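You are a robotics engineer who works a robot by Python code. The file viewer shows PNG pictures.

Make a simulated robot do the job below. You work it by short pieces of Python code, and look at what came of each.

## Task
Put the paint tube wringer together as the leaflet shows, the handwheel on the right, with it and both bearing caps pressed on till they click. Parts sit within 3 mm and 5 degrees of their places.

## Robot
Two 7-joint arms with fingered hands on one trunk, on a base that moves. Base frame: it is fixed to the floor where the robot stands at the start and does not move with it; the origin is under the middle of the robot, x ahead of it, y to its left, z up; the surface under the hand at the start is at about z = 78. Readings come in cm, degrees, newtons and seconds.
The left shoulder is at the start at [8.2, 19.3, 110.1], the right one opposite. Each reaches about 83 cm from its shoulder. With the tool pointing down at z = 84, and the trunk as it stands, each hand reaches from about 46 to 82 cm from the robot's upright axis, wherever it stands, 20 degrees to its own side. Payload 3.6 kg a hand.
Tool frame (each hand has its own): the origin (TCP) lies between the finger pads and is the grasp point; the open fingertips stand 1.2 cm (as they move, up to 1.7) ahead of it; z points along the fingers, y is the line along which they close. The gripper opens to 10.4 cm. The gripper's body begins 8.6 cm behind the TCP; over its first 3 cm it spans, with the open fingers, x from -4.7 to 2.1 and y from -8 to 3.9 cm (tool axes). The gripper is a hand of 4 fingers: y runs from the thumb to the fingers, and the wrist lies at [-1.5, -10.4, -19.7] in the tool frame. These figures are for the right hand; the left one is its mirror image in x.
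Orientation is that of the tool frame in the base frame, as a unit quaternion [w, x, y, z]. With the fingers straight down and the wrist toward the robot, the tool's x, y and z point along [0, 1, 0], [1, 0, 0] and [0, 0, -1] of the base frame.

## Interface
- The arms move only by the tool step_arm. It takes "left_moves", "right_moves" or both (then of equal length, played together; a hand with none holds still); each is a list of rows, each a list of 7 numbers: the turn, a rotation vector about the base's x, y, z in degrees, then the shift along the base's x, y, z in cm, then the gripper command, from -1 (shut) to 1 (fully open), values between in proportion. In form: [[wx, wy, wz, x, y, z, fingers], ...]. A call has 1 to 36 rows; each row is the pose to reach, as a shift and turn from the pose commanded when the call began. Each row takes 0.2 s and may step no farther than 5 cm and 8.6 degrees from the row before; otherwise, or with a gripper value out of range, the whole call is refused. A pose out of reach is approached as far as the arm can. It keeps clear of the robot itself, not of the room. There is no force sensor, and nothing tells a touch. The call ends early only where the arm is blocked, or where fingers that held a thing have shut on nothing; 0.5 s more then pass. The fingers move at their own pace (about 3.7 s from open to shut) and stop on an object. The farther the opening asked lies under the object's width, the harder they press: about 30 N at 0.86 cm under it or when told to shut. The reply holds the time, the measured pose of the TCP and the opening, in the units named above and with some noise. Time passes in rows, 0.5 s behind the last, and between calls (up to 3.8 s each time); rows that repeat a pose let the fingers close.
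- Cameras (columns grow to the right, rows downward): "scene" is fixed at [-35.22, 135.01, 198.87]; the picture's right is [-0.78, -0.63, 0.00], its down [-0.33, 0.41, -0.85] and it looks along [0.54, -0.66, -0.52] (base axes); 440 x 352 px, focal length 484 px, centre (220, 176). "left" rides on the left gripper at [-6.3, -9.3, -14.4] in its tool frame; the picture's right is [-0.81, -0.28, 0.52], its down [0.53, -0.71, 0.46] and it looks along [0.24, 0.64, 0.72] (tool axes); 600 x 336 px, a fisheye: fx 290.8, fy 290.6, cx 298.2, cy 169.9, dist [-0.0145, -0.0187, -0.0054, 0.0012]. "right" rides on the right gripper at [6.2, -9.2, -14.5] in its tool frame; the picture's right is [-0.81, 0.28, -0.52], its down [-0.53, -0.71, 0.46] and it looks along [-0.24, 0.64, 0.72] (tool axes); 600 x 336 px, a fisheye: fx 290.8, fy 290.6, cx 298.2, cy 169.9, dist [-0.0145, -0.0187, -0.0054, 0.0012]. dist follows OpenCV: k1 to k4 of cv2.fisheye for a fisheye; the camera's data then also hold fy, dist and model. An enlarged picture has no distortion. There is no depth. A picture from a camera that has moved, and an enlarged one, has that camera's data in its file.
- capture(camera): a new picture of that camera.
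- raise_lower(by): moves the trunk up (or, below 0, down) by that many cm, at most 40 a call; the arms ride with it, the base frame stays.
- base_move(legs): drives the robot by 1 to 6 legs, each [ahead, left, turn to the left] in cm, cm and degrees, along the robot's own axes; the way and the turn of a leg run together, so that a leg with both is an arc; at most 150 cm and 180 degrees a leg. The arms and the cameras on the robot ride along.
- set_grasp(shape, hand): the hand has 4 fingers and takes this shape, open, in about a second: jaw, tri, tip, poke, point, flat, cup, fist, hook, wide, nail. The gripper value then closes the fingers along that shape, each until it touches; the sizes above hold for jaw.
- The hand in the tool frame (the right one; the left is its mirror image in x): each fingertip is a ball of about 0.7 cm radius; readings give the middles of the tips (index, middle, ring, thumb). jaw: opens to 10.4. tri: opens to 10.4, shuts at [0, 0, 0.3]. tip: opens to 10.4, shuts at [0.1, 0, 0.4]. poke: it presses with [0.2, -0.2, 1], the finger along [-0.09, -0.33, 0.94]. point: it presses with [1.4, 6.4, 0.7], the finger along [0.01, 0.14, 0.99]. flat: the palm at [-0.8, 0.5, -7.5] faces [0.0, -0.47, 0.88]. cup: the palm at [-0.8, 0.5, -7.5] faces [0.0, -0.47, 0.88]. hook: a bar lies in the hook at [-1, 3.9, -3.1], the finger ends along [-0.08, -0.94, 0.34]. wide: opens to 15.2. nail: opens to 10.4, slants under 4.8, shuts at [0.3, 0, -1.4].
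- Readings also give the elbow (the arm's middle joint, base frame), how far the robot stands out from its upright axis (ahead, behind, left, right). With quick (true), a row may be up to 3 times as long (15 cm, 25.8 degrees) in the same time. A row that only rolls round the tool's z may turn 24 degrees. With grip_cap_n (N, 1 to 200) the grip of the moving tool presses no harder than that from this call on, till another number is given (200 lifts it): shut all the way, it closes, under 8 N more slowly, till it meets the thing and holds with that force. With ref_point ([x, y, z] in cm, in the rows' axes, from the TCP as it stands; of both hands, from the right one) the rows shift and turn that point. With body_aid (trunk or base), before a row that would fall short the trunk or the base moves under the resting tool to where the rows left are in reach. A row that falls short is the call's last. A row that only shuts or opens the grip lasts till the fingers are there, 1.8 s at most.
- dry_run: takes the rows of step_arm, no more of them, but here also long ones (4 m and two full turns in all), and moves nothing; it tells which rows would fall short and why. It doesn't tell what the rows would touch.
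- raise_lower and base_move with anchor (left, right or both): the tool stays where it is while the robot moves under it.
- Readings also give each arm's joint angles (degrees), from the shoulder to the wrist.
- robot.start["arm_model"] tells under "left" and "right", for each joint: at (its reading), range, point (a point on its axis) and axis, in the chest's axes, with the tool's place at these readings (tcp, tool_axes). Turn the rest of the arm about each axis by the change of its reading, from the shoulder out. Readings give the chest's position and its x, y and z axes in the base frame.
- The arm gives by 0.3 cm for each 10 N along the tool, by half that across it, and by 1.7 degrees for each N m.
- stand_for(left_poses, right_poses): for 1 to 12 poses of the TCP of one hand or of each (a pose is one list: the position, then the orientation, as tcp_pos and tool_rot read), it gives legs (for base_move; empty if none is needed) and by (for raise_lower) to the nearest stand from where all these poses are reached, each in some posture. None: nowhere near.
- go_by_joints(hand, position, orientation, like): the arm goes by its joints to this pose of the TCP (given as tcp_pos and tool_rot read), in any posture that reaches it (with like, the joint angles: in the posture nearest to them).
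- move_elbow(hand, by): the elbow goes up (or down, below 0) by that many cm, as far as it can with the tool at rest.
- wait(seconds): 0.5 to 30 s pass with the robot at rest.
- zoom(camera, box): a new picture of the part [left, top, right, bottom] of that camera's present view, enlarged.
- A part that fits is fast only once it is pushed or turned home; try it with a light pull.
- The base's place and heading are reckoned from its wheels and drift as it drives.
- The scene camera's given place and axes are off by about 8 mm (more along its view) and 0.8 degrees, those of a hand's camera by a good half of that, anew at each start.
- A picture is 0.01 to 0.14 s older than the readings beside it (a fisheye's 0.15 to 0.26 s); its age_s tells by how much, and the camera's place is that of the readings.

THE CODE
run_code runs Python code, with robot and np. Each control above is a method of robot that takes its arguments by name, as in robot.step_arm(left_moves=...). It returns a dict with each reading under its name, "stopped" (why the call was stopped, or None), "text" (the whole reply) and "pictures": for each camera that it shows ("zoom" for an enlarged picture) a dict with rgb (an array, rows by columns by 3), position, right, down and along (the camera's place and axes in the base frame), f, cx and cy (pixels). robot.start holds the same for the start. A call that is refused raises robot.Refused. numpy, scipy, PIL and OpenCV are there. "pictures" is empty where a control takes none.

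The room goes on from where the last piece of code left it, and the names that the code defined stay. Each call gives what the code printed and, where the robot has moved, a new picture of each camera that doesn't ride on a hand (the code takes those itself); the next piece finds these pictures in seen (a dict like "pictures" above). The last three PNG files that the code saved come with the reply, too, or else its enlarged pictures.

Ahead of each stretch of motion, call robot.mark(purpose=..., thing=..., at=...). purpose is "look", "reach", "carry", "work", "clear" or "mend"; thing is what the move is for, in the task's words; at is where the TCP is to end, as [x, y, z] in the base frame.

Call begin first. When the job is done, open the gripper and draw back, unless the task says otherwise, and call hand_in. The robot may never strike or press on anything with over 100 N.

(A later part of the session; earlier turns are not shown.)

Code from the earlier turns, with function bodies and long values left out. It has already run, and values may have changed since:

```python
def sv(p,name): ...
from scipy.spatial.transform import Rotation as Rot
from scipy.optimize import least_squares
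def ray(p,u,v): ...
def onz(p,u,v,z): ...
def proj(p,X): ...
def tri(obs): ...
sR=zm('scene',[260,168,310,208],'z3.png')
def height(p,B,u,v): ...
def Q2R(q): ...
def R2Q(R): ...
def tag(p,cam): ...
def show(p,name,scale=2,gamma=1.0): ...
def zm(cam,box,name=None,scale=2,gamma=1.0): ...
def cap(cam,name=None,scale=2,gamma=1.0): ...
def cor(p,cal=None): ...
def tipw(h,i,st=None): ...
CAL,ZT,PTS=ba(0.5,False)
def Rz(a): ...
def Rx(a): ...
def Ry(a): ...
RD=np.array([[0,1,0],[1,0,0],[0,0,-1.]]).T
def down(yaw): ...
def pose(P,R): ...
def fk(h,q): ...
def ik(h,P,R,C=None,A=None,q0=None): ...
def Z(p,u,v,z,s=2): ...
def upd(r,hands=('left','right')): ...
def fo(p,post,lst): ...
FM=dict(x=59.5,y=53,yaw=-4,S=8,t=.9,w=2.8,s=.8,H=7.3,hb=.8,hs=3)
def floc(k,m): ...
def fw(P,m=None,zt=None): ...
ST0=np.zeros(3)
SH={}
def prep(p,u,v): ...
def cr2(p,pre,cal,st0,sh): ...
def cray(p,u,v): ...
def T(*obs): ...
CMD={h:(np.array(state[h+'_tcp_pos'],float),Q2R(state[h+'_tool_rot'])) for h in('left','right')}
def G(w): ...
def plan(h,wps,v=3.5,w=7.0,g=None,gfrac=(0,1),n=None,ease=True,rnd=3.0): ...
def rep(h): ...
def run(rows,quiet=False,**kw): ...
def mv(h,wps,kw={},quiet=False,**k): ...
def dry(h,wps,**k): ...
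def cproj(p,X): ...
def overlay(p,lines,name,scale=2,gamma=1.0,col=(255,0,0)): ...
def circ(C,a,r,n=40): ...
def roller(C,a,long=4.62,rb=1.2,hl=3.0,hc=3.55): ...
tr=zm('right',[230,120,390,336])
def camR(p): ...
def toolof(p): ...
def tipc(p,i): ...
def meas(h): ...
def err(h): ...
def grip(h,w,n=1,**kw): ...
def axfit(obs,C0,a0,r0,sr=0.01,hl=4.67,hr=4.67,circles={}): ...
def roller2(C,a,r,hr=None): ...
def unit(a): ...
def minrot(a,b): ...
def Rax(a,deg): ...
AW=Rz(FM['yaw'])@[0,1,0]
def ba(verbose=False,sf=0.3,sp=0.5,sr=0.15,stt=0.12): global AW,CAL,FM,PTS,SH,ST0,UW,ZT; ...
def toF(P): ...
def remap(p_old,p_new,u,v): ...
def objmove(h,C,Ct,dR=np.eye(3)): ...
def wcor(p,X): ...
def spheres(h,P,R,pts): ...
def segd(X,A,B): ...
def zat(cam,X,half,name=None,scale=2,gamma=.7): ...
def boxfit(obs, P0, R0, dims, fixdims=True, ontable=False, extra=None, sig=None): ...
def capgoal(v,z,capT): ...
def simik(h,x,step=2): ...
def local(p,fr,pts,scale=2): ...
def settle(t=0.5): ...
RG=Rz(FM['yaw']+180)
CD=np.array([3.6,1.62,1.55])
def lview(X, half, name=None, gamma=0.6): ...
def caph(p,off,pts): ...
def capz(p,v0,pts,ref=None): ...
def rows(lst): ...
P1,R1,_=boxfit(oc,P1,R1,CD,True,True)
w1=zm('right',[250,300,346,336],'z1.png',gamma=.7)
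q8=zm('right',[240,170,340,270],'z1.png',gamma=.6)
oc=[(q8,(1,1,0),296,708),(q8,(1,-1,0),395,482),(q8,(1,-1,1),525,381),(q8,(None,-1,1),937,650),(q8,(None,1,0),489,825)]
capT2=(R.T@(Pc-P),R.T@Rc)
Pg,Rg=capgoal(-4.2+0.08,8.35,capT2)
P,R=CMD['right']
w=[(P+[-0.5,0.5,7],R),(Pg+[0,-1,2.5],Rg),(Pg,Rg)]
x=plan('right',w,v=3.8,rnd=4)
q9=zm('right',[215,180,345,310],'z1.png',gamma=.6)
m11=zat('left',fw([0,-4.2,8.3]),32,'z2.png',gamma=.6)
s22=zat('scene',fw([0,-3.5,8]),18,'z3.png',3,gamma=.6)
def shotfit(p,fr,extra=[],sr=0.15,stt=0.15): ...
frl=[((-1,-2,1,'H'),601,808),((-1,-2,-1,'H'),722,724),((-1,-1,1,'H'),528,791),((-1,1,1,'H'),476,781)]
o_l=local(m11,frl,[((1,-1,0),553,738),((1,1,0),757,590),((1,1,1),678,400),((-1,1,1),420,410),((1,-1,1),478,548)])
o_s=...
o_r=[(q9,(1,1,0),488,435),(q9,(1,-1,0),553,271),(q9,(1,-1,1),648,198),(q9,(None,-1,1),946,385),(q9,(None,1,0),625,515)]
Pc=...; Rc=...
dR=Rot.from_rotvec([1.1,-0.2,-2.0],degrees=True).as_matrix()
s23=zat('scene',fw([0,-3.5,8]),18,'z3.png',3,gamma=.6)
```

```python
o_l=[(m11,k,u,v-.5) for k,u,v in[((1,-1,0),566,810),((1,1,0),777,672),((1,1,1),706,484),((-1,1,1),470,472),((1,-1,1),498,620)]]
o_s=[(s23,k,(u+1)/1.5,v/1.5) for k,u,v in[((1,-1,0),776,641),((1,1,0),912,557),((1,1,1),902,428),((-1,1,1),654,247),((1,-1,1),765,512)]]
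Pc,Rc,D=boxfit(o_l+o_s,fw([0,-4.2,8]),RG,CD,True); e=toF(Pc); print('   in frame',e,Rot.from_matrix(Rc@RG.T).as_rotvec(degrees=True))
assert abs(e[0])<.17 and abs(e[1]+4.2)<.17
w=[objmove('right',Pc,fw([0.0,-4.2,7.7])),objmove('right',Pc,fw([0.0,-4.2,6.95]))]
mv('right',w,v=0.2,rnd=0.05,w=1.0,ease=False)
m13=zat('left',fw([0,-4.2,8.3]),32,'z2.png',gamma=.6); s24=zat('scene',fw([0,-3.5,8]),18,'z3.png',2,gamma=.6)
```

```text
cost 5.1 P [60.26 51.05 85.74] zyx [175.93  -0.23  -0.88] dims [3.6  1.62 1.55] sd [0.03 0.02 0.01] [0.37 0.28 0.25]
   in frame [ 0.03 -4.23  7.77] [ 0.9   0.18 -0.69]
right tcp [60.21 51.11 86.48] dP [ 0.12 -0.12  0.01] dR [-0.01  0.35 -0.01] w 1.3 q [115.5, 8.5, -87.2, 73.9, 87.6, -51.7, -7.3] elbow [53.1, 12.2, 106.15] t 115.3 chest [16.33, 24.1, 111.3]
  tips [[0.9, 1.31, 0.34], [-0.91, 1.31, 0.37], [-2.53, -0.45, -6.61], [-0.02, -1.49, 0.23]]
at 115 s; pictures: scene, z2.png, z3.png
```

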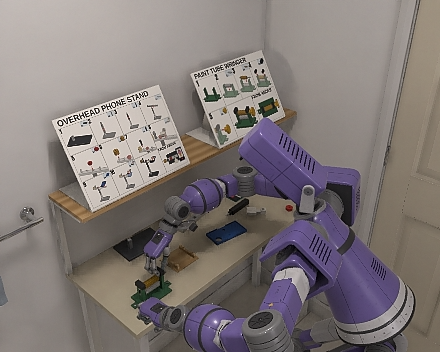

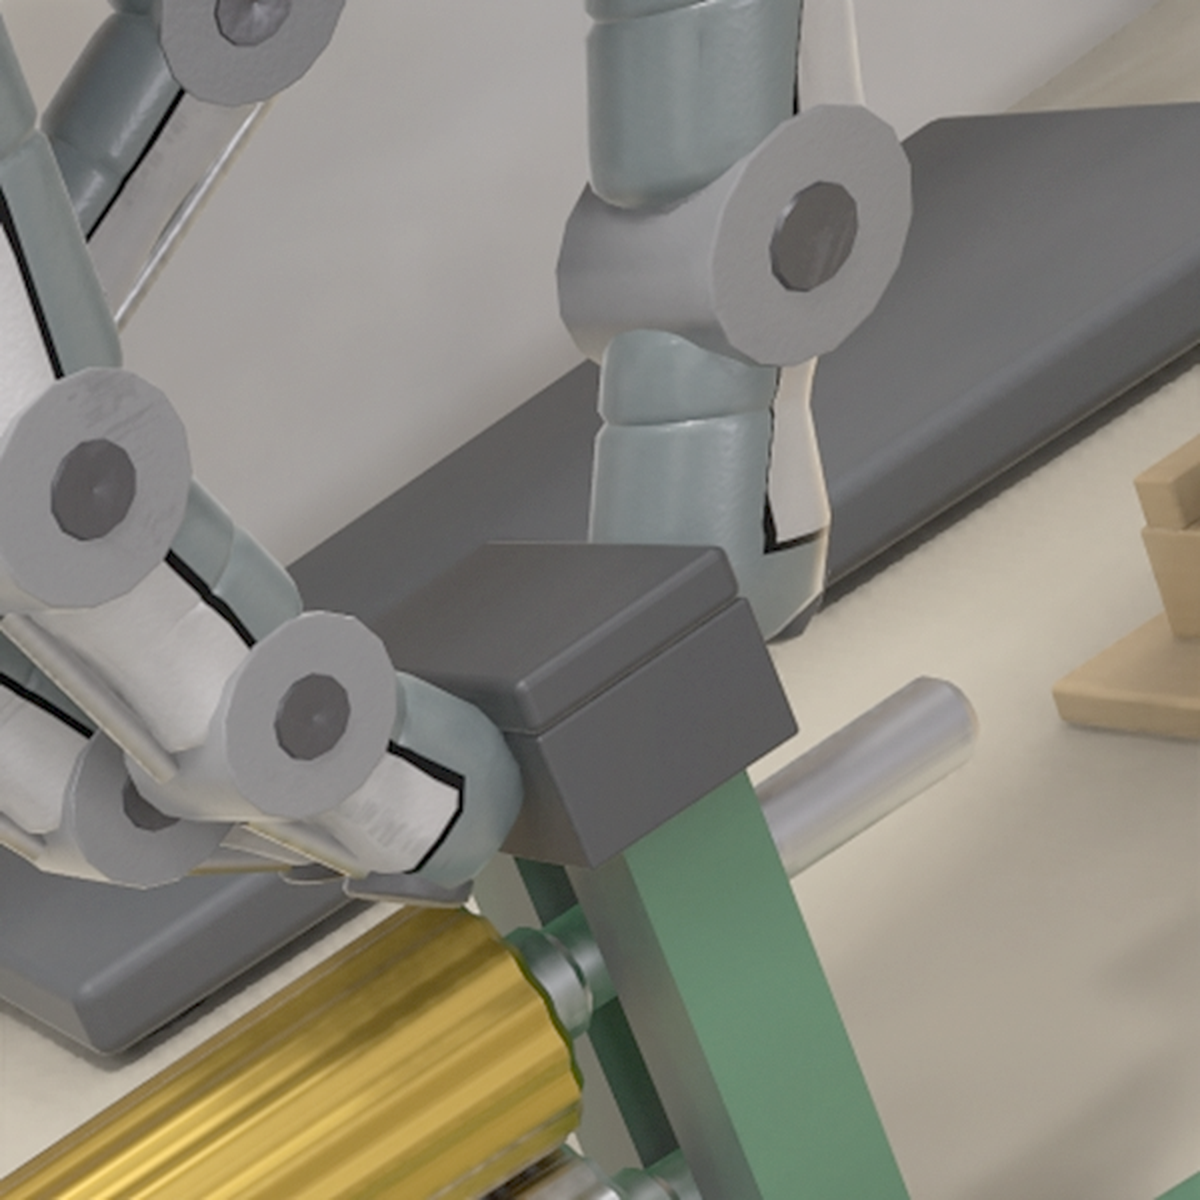

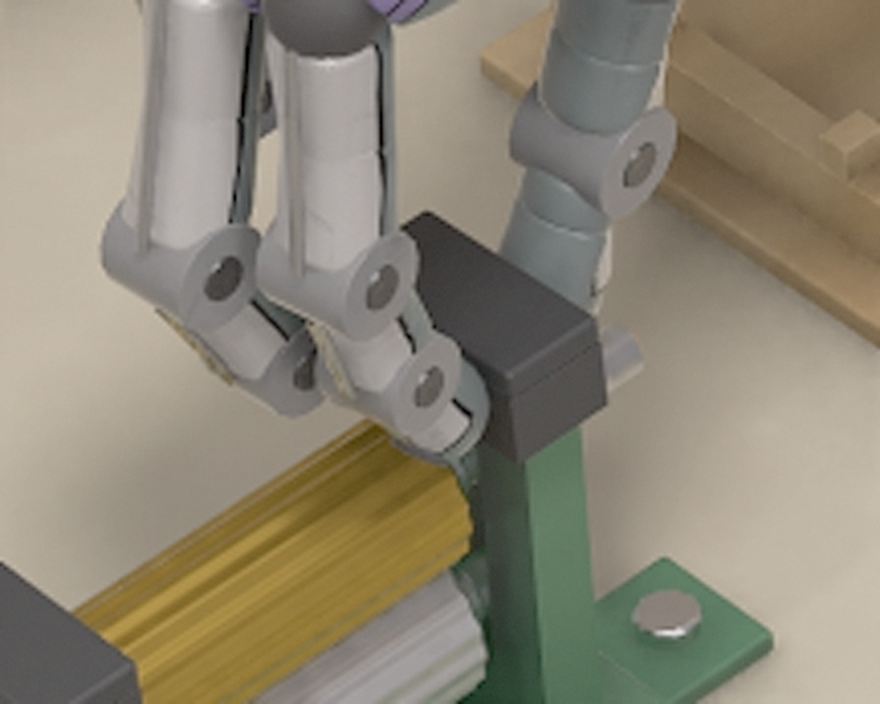

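```python
P,R=CMD['right']; d=np.array([60.13,51.28,0])-[P[0],P[1],0]; zu=88.15-P[2]
x=rows([([0,0,-.2],0),([0,0,-.28],2.3),([0,0,-.25],2.3),([0,0,-.15],2.3),([0,0,0],2.3),(d*.2+[0,0,.5],2.3),(d*.6+[0,0,1.2],2.3),(d+[0,0,zu],2.3)])
run({'right':x},quiet=True)
robot.mark(purpose='work',thing='second bearing cap',at=[60.2,51.1,87.5])
mA=zat('left',fw([0,-4.2,7.2]),26,'z1.png',gamma=.6)
```

```text
at 118 s; pictures: scene, z1.png
```

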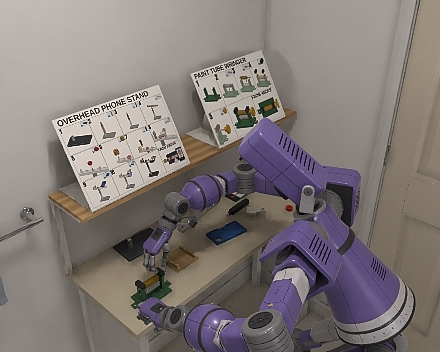

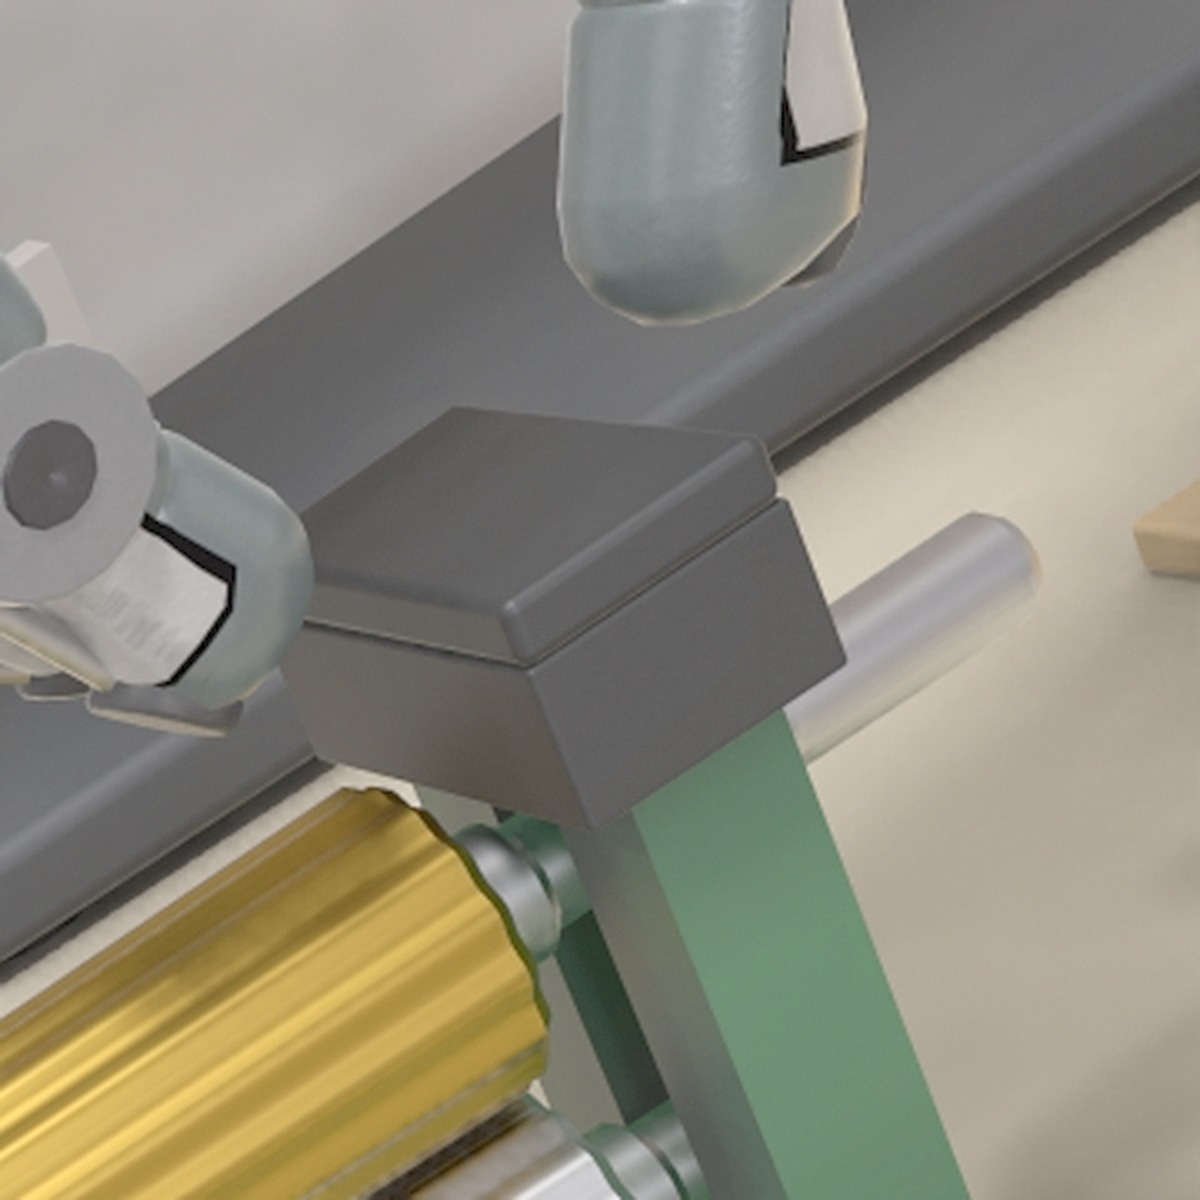

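```python
run({'right':rows([([0,0,-0.02*i],0) for i in range(1,6)]+[([0,0,-z],0) for z in(.4,.7,1.0,1.3,1.6,1.85,1.85)])},grip_cap_n=15)
mB=zat('left',fw([0,-4.2,7.2]),26,'z1.png',gamma=.6)
P,R=CMD['right']; zl_=86.15-P[2]
run({'right':rows([([0,0,.7],0),([0,0,1.4],0.3),([0,0,1.6],1.0),([0,0,1.6],1.7),([0,0,1.6],2.4),([0,0,1.55],2.5),([0,0,1.3],2.5),([0,0,.7],2.5),([0,0,0.2],2.5),([0,0,zl_],2.5)])},grip_cap_n=2,quiet=True)
grip('right',0,2); print([toF(tipw('right',i)) for i in(0,1,3)])
mC=zat('left',fw([0,-4.2,7.2]),26,'z2.png',gamma=.6)
run({'right':rows([([0,0,.1],0),([0,0,.2],0),([0,0,.3],0),([0,0,.3],0)])})
mD=zat('left',fw([0,-4.2,7.2]),26,'z3.png',gamma=.6)
```

```text
right tcp [60.18 51.17 87.44] dP [ 0.05 -0.11  1.14] dR [ 0.43 -0.01 -0.01] w 0.0 q [116.8, 8.6, -87.5, 74.2, 88.5, -51.7, -6.9] elbow [53.25, 12.31, 107.02] t 121.1 chest [16.11, 23.97, 111.29]
  tips [[0.78, 0.26, 0.37], [-0.78, 0.19, 0.28], [-2.45, -0.41, -6.42], [-0.01, -0.44, 0.19]]
right tcp [60.14 51.21 86.16] dP [ 0.01 -0.07  0.01] dR [ 0.21  0.22 -0.01] w 1.37 q [115.4, 8.5, -87.5, 73.9, 87.6, -51.2, -7.3] elbow [53.38, 12.37, 106.29] t 125.6 chest [16.34, 24.18, 111.07]
  tips [[0.85, 1.2, 0.39], [-0.79, 1.29, 0.44], [-2.48, -0.57, -5.8], [-0.04, -1.72, 0.28]]
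[array([-0.94, -2.86,  7.83]), array([ 0.7 , -2.79,  7.77]), array([-0.08, -5.79,  7.86])]
right tcp [60.27 51.12 86.18] dP [ 0.14 -0.16 -0.27] dR [ 0.1   0.23 -0.01] w 1.32 q [115.5, 8.4, -87.4, 74.0, 87.5, -51.4, -7.2] elbow [53.38, 12.37, 106.29] t 126.8 chest [16.37, 24.19, 111.06]
  tips [[0.85, 1.2, 0.39], [-0.79, 1.29, 0.44], [-2.52, -0.54, -5.9], [-0.04, -1.72, 0.28]]
at 127 s; pictures: scene, z1.png, z2.png, z3.png
```

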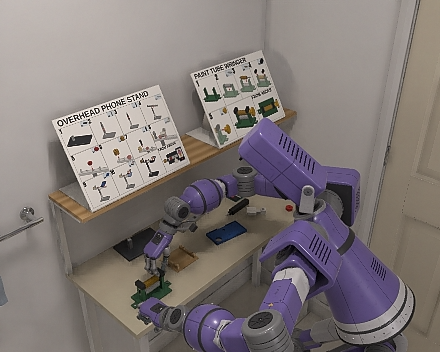

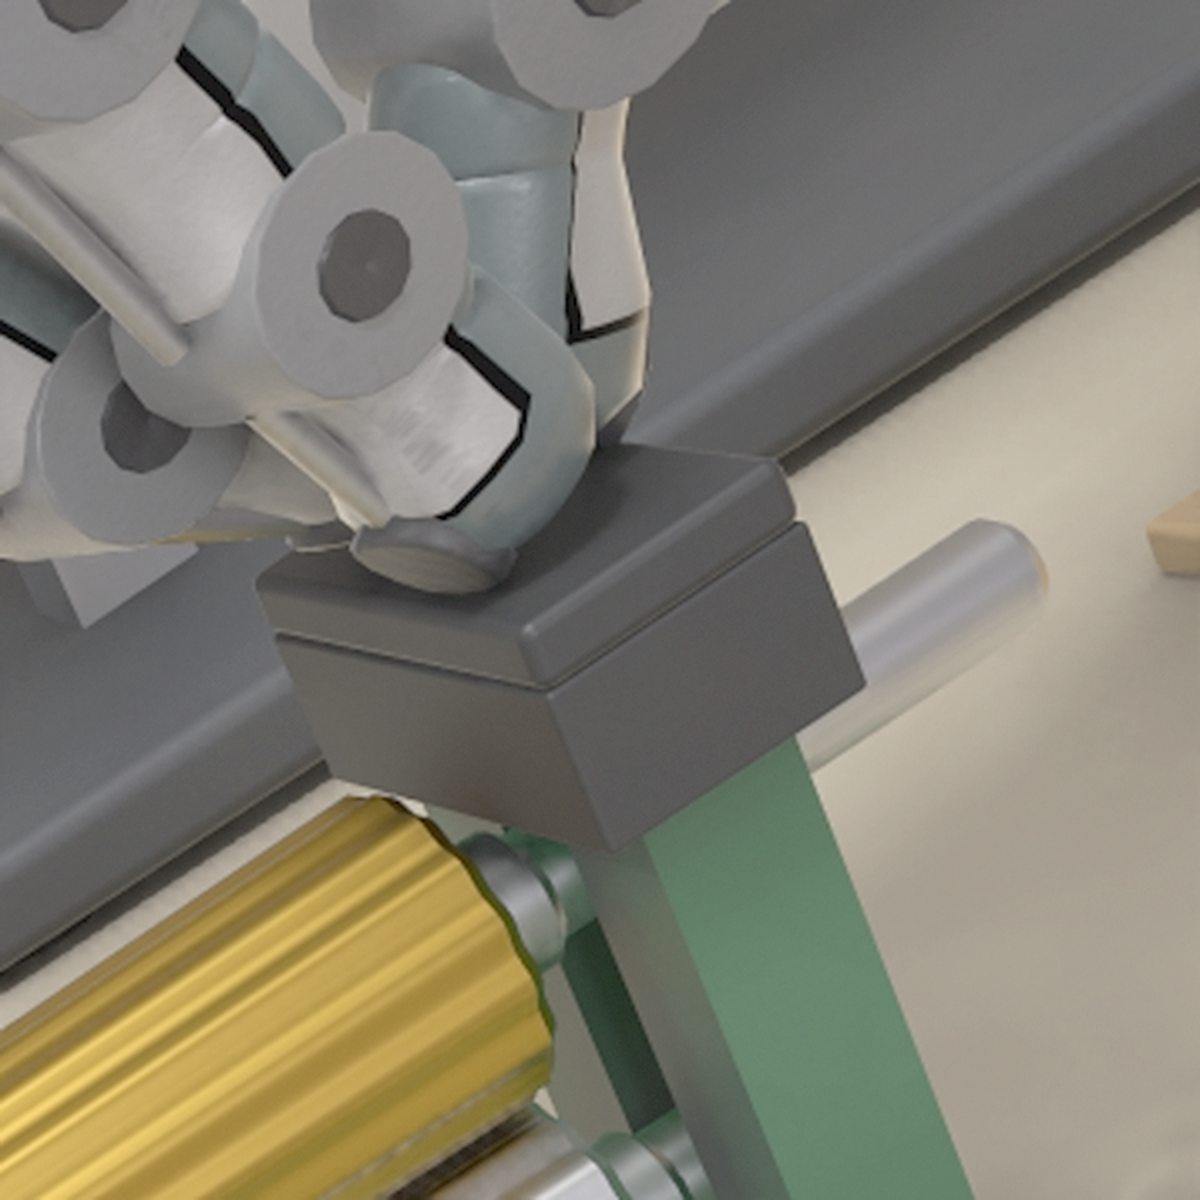

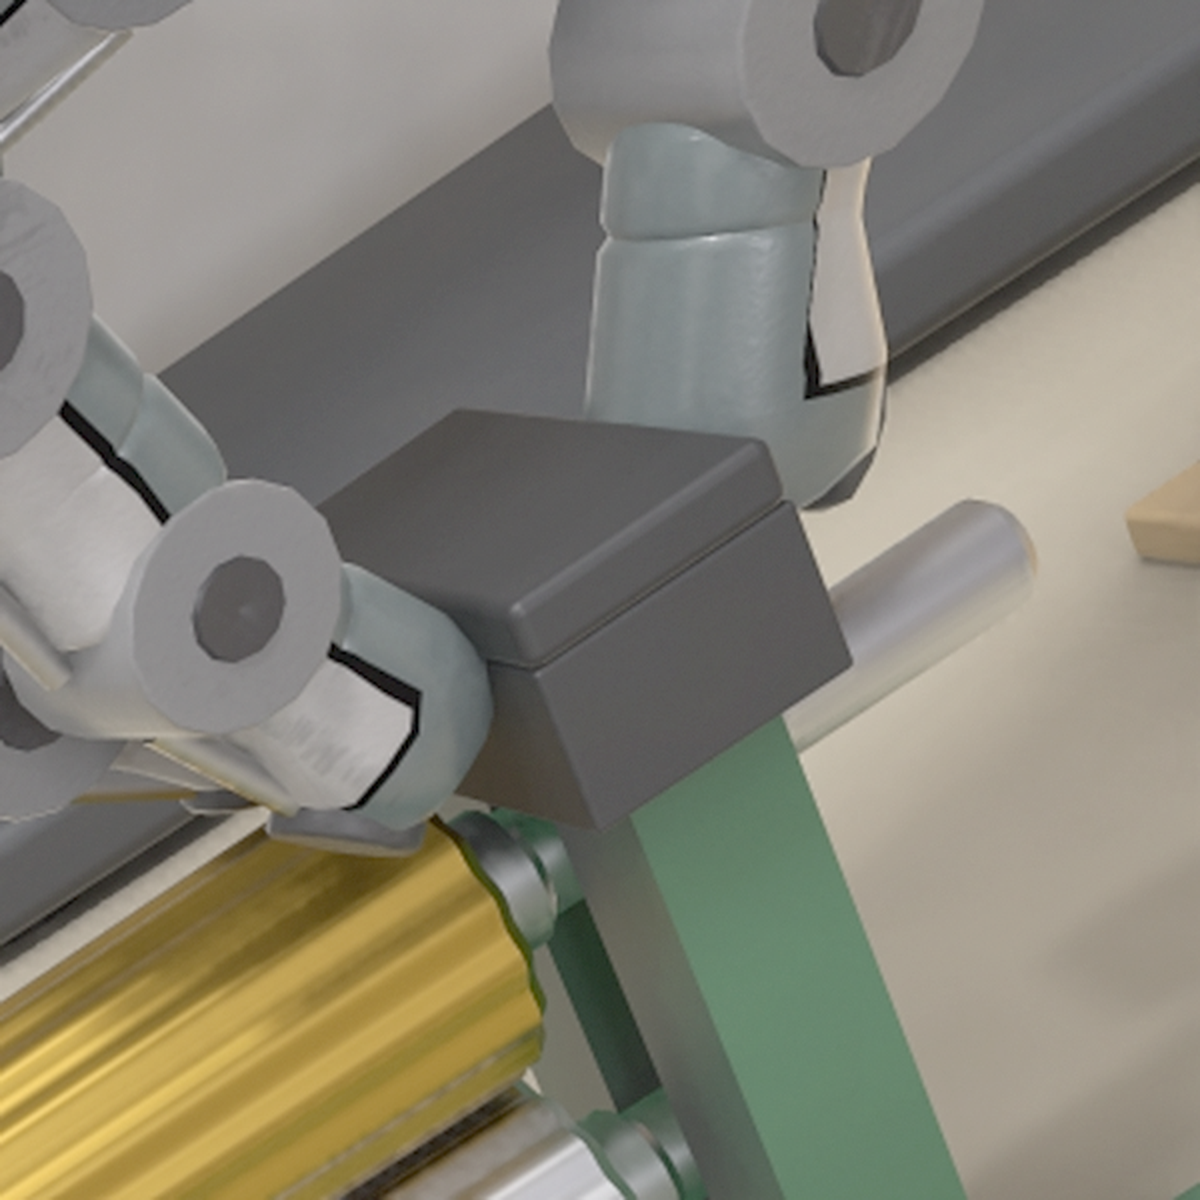

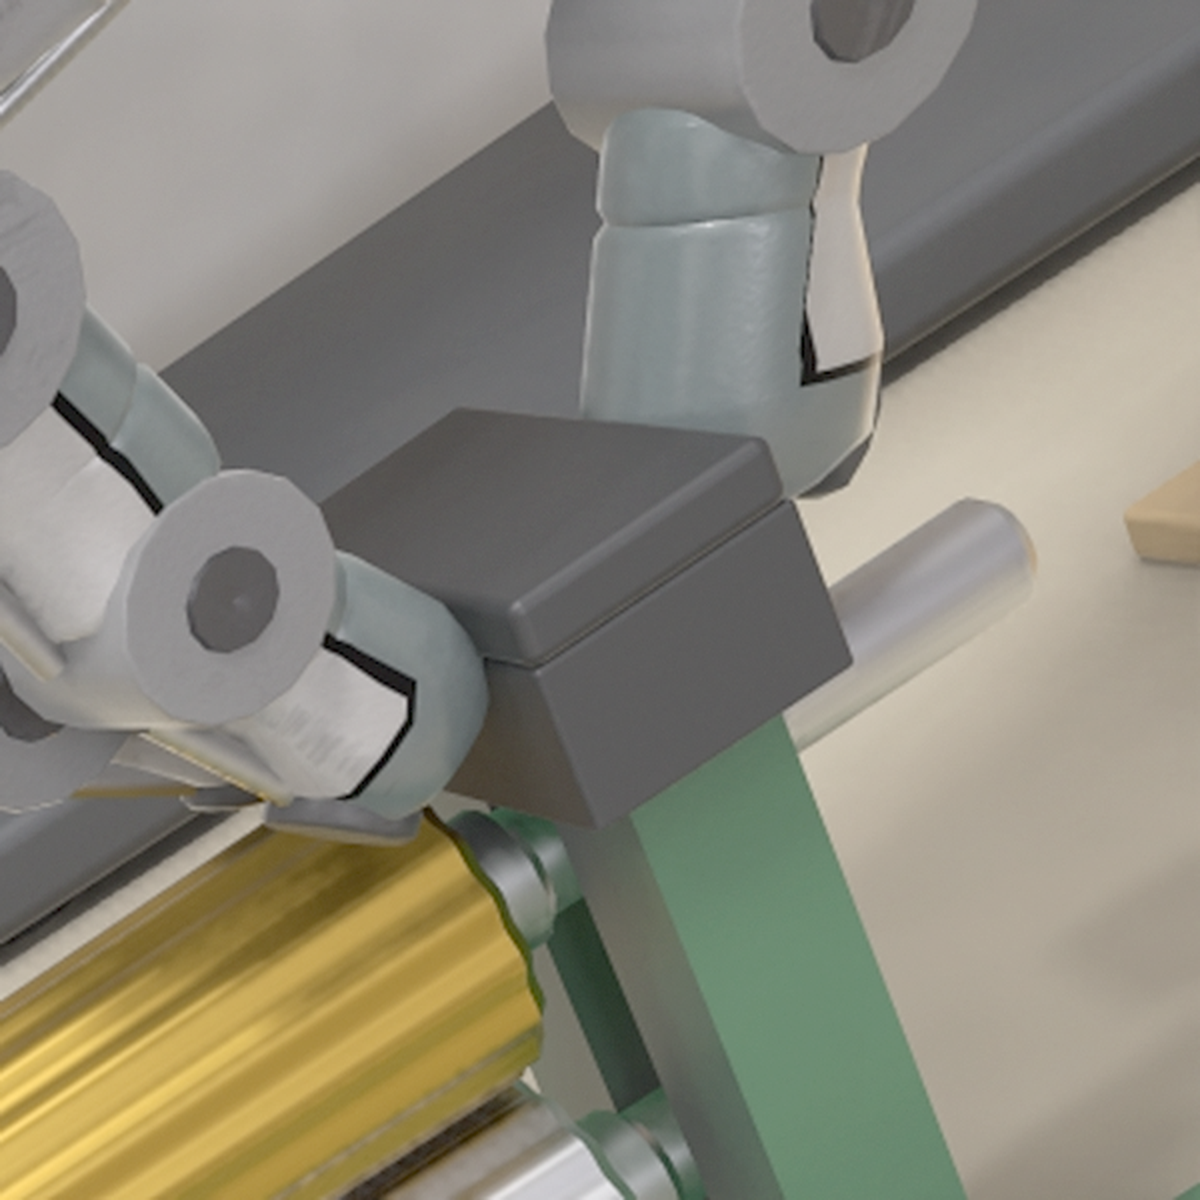

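```python
def circres(o,d,Cc,a,r):
    X=o+d*((Cc-o)@a)/(d@a); rad=X-Cc; n=np.linalg.norm(rad)
    # nearest approach of the ray to the circle, signed
    ts=circ(Cc,a,r,361); dd=np.linalg.norm(np.cross(d,ts-o),axis=1); i=dd.argmin(); tng=np.cross(a,ts[i]-Cc); m=unit(np.cross(tng,d)); m*=np.sign(m@(ts[i]-Cc))
    return m@(o-ts[i])
wo=[(w1,'T',*q) for q in[(283,1030),(400,755),(565,632),(730,633),(884,748),(986,975)]]+[(w1,'Bm',*q) for q in[(195,1015),(305,765),(455,648)]]+[(sR,'T',*q) for q in[(436,207),(607,207),(510,158),(478,241),(520,246),(565,239),(595,224),(444,183)]]+[(sR,'Bm',*q) for q in[(478,275),(520,281),(565,277),(597,257),(445,256)]]+[(sR,'Hb',*q) for q in[(472,292),(514,312),(556,292),(490,308),(540,307)]]+[(tr,'Bm',*q) for q in[(664,946),(630,936)]]
def f(x):
    e=[]
    for p,k,u,v in wo:
        o,d=cray(p,u/2,v/2); z,r={'T':(x[3],x[2]),'Bm':(x[4],x[2]),'Hb':(0,x[5])}[k]
        e.append(circres(o+(x[6:9] if p['cam']=='scene' else 0),d,np.array([x[0],x[1],ZT+z]),np.array([0,0,1.]),r)/(0.1 if p is tr else 0.03))
    return np.r_[e,x[6:9]/0.1]
s=least_squares(f,[62.9,-35.8,2.3,2.75,1.65,1.15,0,0,0]); print(s.cost,s.x); WC=s.x[:2].copy(); WR,WH,WB,HR=s.x[2:6]
for q in[(283,1030),(400,755),(565,632),(730,633),(884,748),(986,975)]:
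    d=Z(w1,*q,ZT+WH)[:2]-WC; print(round(np.degrees(np.arctan2(d[1],d[0])),1),end=' ')
TH=20
Rpick=Rz(-25)@Rx(-TH)@RD; Rins=Rz(FM['yaw'])@Rx(90-TH)@RD
print('\naxis in tool',Rpick.T@[0,0,-1],Rins.T@AW)
Ppick=np.array([*WC,ZT+(WH+WB)/2])-Rpick@[0,0,0.35]; Pins=fw([0,-7.7-(WH+WB)/2,5.87])-Rins@[0,0,0.35]
print(Ppick,Pins)
P,R=CMD['right']; w=[(P+[0,-0.5,4.5],R),(Ppick+[0,1,8],Rpick),(Ppick+[0,0,4.2],Rpick)]
x=plan('right',w,v=4.0,rnd=3,g=G(6.3),gfrac=(0.1,.6)); simik('right',x,4)
```

```text
24.842210548270074 [ 62.99 -35.69   2.25   2.73   1.63   1.14   0.04   0.09  -0.07]
79.0 44.7 14.3 -14.1 -44.7 -77.2 
axis in tool [0.34 0.   0.94] [ 0.34 -0.    0.94]
[ 63.04 -35.58  80.48] [59.88 45.09 83.97]
0 [60.1 51.1 87.7] 0.0 [117.   9. -87.  75.  88. -53.  -6.] elb [ 54.  12. 107.] w [ 61.  40. 107.] [ 61.  44. 103.]
4 [60.5 39.  90.6] 0.0 [122.  30. -89. 103.  77. -58.  20.] elb [ 54.   1. 110.] w [ 58.  29. 111.] [ 59.  32. 106.]
8 [61.1 23.7 90.2] 0.0 [124.  54. -90. 123.  67. -65.  36.] elb [ 49. -12. 110.] w [ 55.  17. 111.] [ 57.  19. 106.]
12 [61.6  8.3 89.7] 0.0 [124.  78. -91. 131.  63. -70.  39.] elb [ 40. -20. 110.] w [ 53.   5. 110.] [ 56.   6. 106.]
16 [62.1 -7.1 89.3] 0.0 [124.  96. -92. 127.  59. -70.  36.] elb [ 31. -24. 110.] w [ 53.  -6. 109.] [ 56.  -6. 105.]
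20 [ 62.6 -22.5  88.8] 0.0 [123. 104. -93. 113.  55. -67.  34.] elb [ 26. -25. 110.] w [ 54. -16. 108.] [ 57. -18. 104.]
24 [ 63.  -35.3  85.9] 0.0 [121. 102. -98.  91.  52. -59.  36.] elb [ 27. -25. 110.] w [ 56. -26. 105.] [ 58. -29. 101.]
25 [ 63.  -35.6  84.7] 0.0 [ 120.  102. -100.   90.   52.  -57.   37.] elb [ 28. -25. 110.] w [ 56. -26. 104.] [ 58. -29. 100.]
at 127 s; pictures: none, as the robot has not moved
```

```python
Rpick=Rz(-15)@Rx(-TH)@RD; Ppick=np.array([*WC,ZT+(WH+WB)/2])-Rpick@[0,0,0.35]
P,R=CMD['right']
robot.mark(purpose='clear',thing='second bearing cap',at=(P+[0,0,4]).round(1).tolist())
grip('right',2.4,1,quiet=True)
robot.mark(purpose='reach',thing='handwheel',at=Ppick.round(1).tolist())
w=[(P+[0,-0.5,4.5],R),(Ppick+[0,1,7.5],Rpick),(Ppick+[0,0,3.5],Rpick)]
x=plan('right',w,v=4.0,rnd=3,g=G(6.3),gfrac=(0.1,.6)); dry('right',w,v=4.0,rnd=3)
run({'right':x},quiet=True); settle(); rep('right')
pr4=cap('right','z1.png',gamma=.7); w2=zm('right',[195,165,355,325],'z2.png',gamma=.7); m14=zat('left',fw([0,-1,4.5]),68,'z3.png')
```

```text
26 every row is in reach
right fingertips at the last pose, as now bent (base frame): [[65.1, -35.5, 83.2], [64.7, -37.0, 83.8], [62.3, -35.9, 90.0], [61.1, -35.3, 83.7]]
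right tcp [ 63.01 -35.85  84.01] dP [-0.01 -0.28  0.03] dR [ 0.12 -0.01  0.06] w 6.43 q [120.7, 104.0, -101.5, 89.6, 56.1, -48.0, 25.4] elbow [26.24, -25.35, 109.82] t 134.2 chest [16.36, 24.18, 111.08]
  tips [[0.88, 3.79, 0.41], [-0.9, 3.93, 0.38], [-2.52, -0.67, -5.69], [0.03, -3.97, 0.31]]
at 134 s; pictures: scene, z1.png, z2.png, z3.png
```

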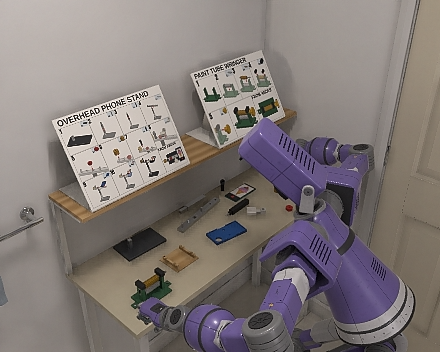

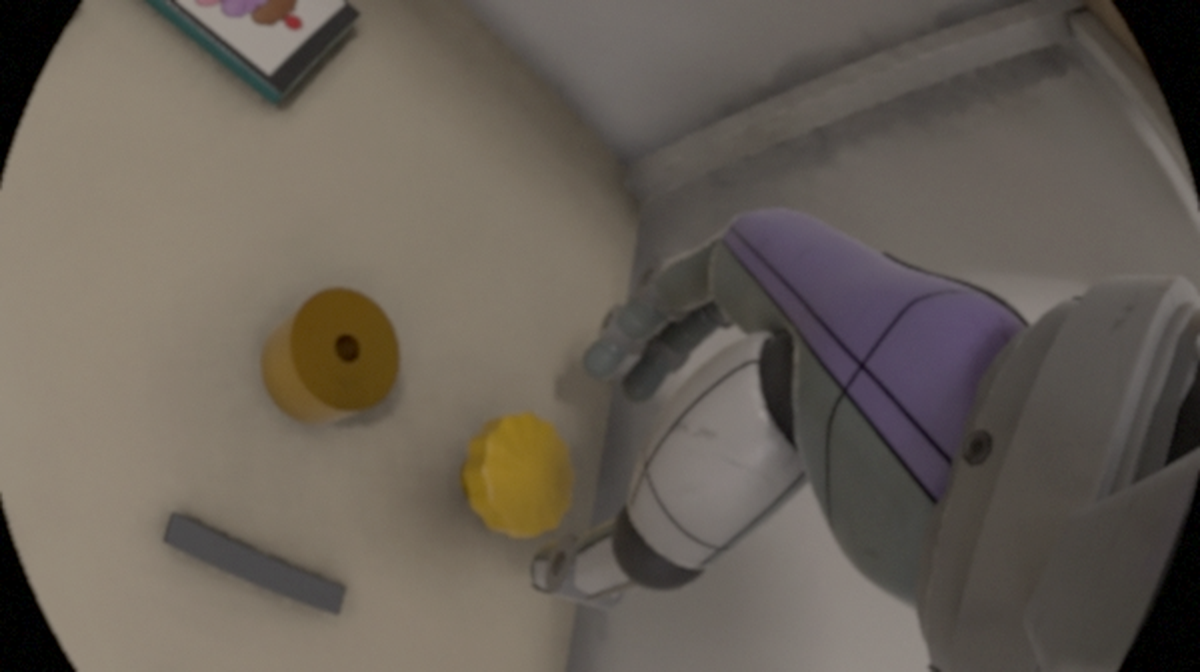

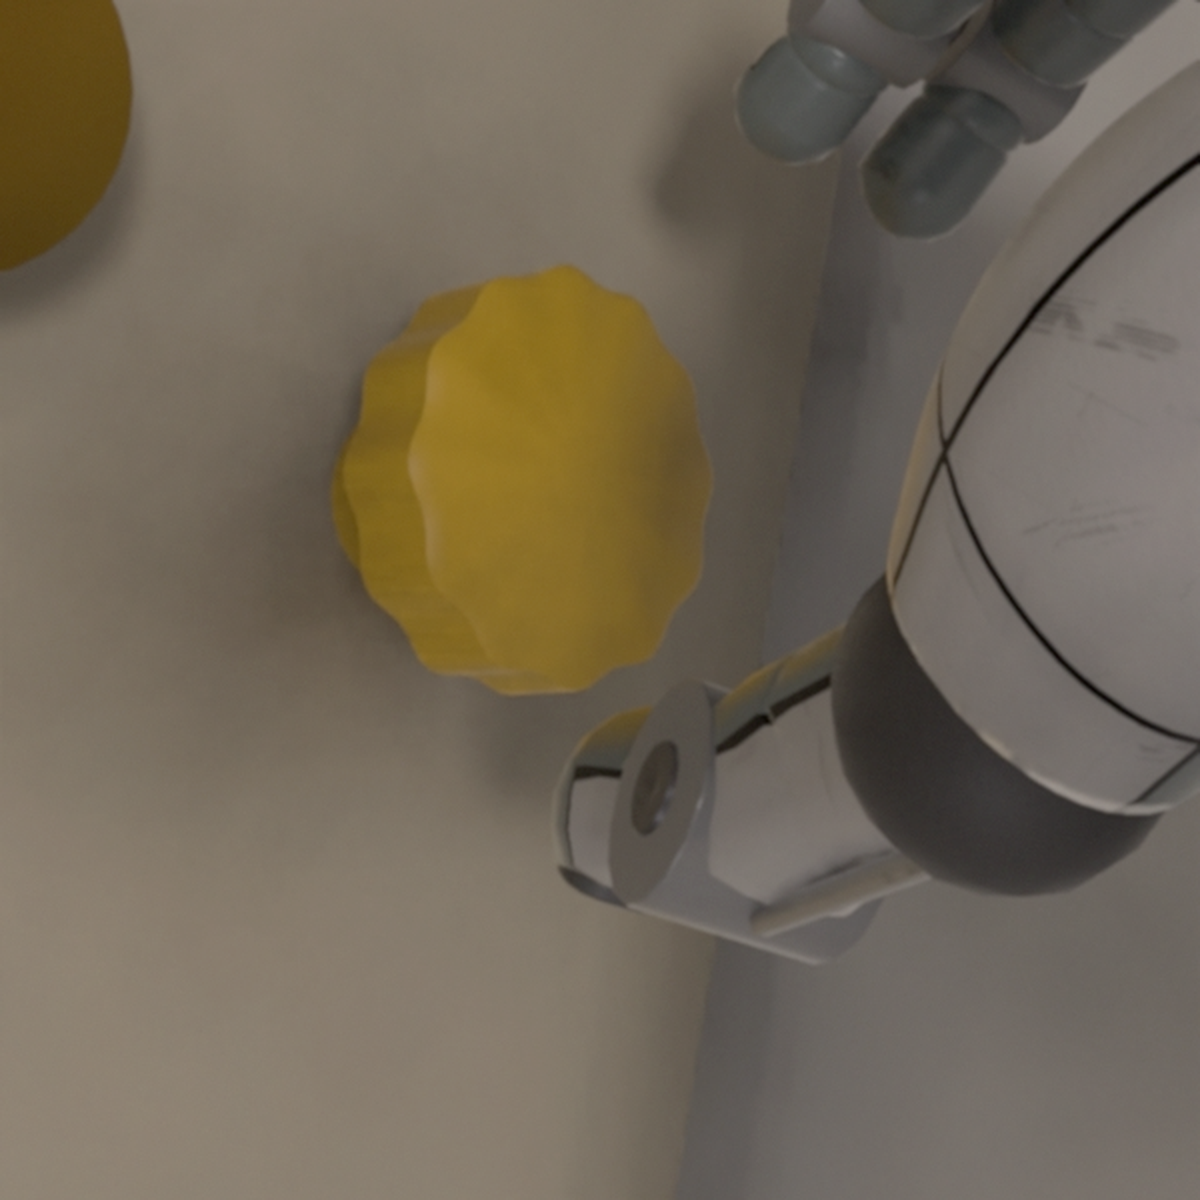

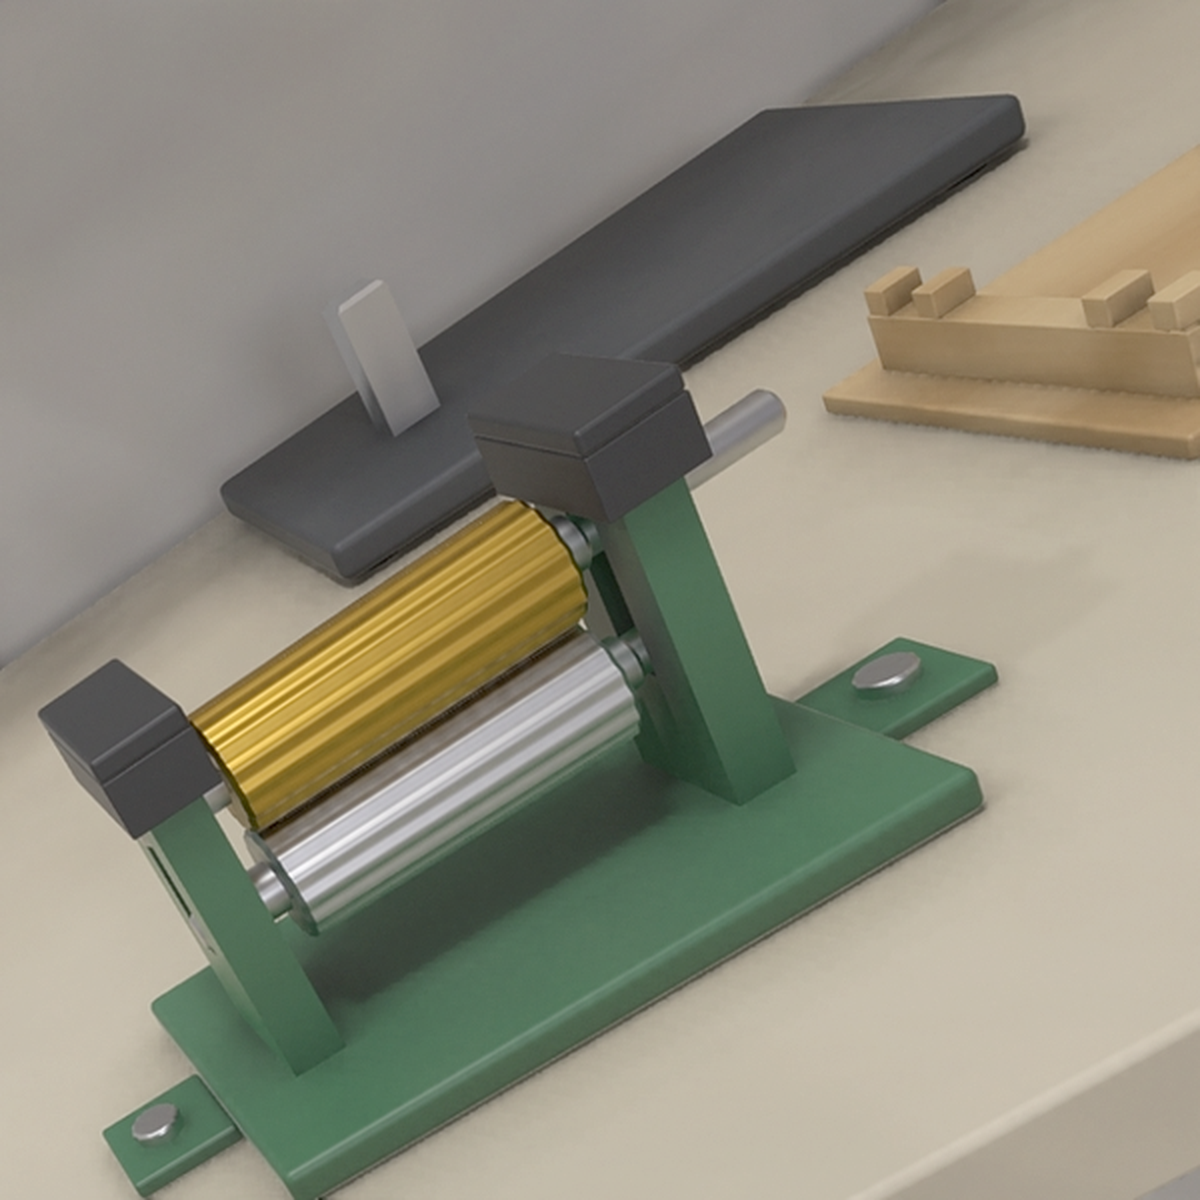

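```python
top2=[(565,266),(636,299),(692,378),(713,480),(701,580),(654,658),(577,691),(492,661),(433,570),(410,458),(435,344),(492,280)]
bot2=[(427,299),(368,370),(342,470),(364,578),(428,667),(507,694)]
def ang(p,q,z):
    d=Z(p,*q,ZT+z)[:2]-WC; return np.round((np.degrees(np.arctan2(d[1],d[0]))-15)/30)*30+15
cr=[(w2,q,1,ang(w2,q,WH)) for q in top2]+[(w2,q,0,ang(w2,q,WB)) for q in bot2]+[(w1,q,1,ang(w1,q,WH)) for q in[(283,1020),(400,755),(565,632),(730,633),(884,748),(984,965)]]+[(w1,q,0,ang(w1,q,WB)) for q in[(195,1005),(305,765),(455,648)]]
print([c[3] for c in cr])
def f(x):
    e=[]
    for p,q,t,a in cr:
        o,d=cray(p,q[0]/2,q[1]/2); a=np.radians(a+x[5]); X=np.array([x[0]+x[2]*np.cos(a),x[1]+x[2]*np.sin(a),ZT+(x[3] if t else x[4])])
        e+=list(np.cross(d,X-o-(x[6:9] if p is w2 else x[9:12]))/0.03)
    return np.r_[e,x[6:12]/0.08,(x[2]-2.3)/0.03]
s=least_squares(f,[*WC,2.3,WH,WB,0]+[0]*6); print(s.cost,s.x)
P,R=meas('right'); mid=np.array([s.x[0],s.x[1],ZT+(s.x[3]+s.x[4])/2])-s.x[6:9]; print('rim middle',mid,'tips middle',P+R@[0,0,.35])
```

```text
[np.float64(15.0), np.float64(-15.0), np.float64(-45.0), np.float64(-75.0), np.float64(-105.0), np.float64(-135.0), np.float64(-165.0), np.float64(165.0), np.float64(135.0), np.float64(105.0), np.float64(75.0), np.float64(45.0), np.float64(45.0), np.float64(75.0), np.float64(105.0), np.float64(135.0), np.float64(165.0), np.float64(-165.0), np.float64(75.0), np.float64(45.0), np.float64(15.0), np.float64(-15.0), np.float64(-45.0), np.float64(-75.0), np.float64(75.0), np.float64(45.0), np.float64(15.0)]
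32.16253478129036 [ 62.86 -35.83   2.29   2.79   1.7    0.41   0.08   0.15  -0.05  -0.08
  -0.15   0.05]
rim middle [ 62.78 -35.99  80.26] tips middle [ 62.93 -35.91  83.72]
at 134 s; pictures: none, as the robot has not moved
```

```python
WR,WH,WB=2.29,2.77,1.67
P,R=CMD['right']
mv('right',[(P+[-0.18,-0.15,-3.52],R)],v=1.3,quiet=True)
grip('right',0,2,grip_cap_n=8); settle()
w3=zm('right',[225,145,365,285],'z1.png',gamma=.7)
```

```text
right tcp [ 63.06 -35.93  80.39] dP [ 0.22 -0.21 -0.07] dR [ 0.12 -0.01  0.06] w 3.68 q [117.8, 101.8, -106.3, 87.2, 53.4, -41.5, 31.2] elbow [27.27, -25.14, 109.6] t 137.4 chest [16.36, 24.18, 111.08]
  tips [[0.9, 2.39, 0.32], [-0.83, 2.28, 0.34], [-2.53, -0.76, -6.13], [-0.02, -2.97, 0.32]]
at 138 s; pictures: scene, z1.png
```

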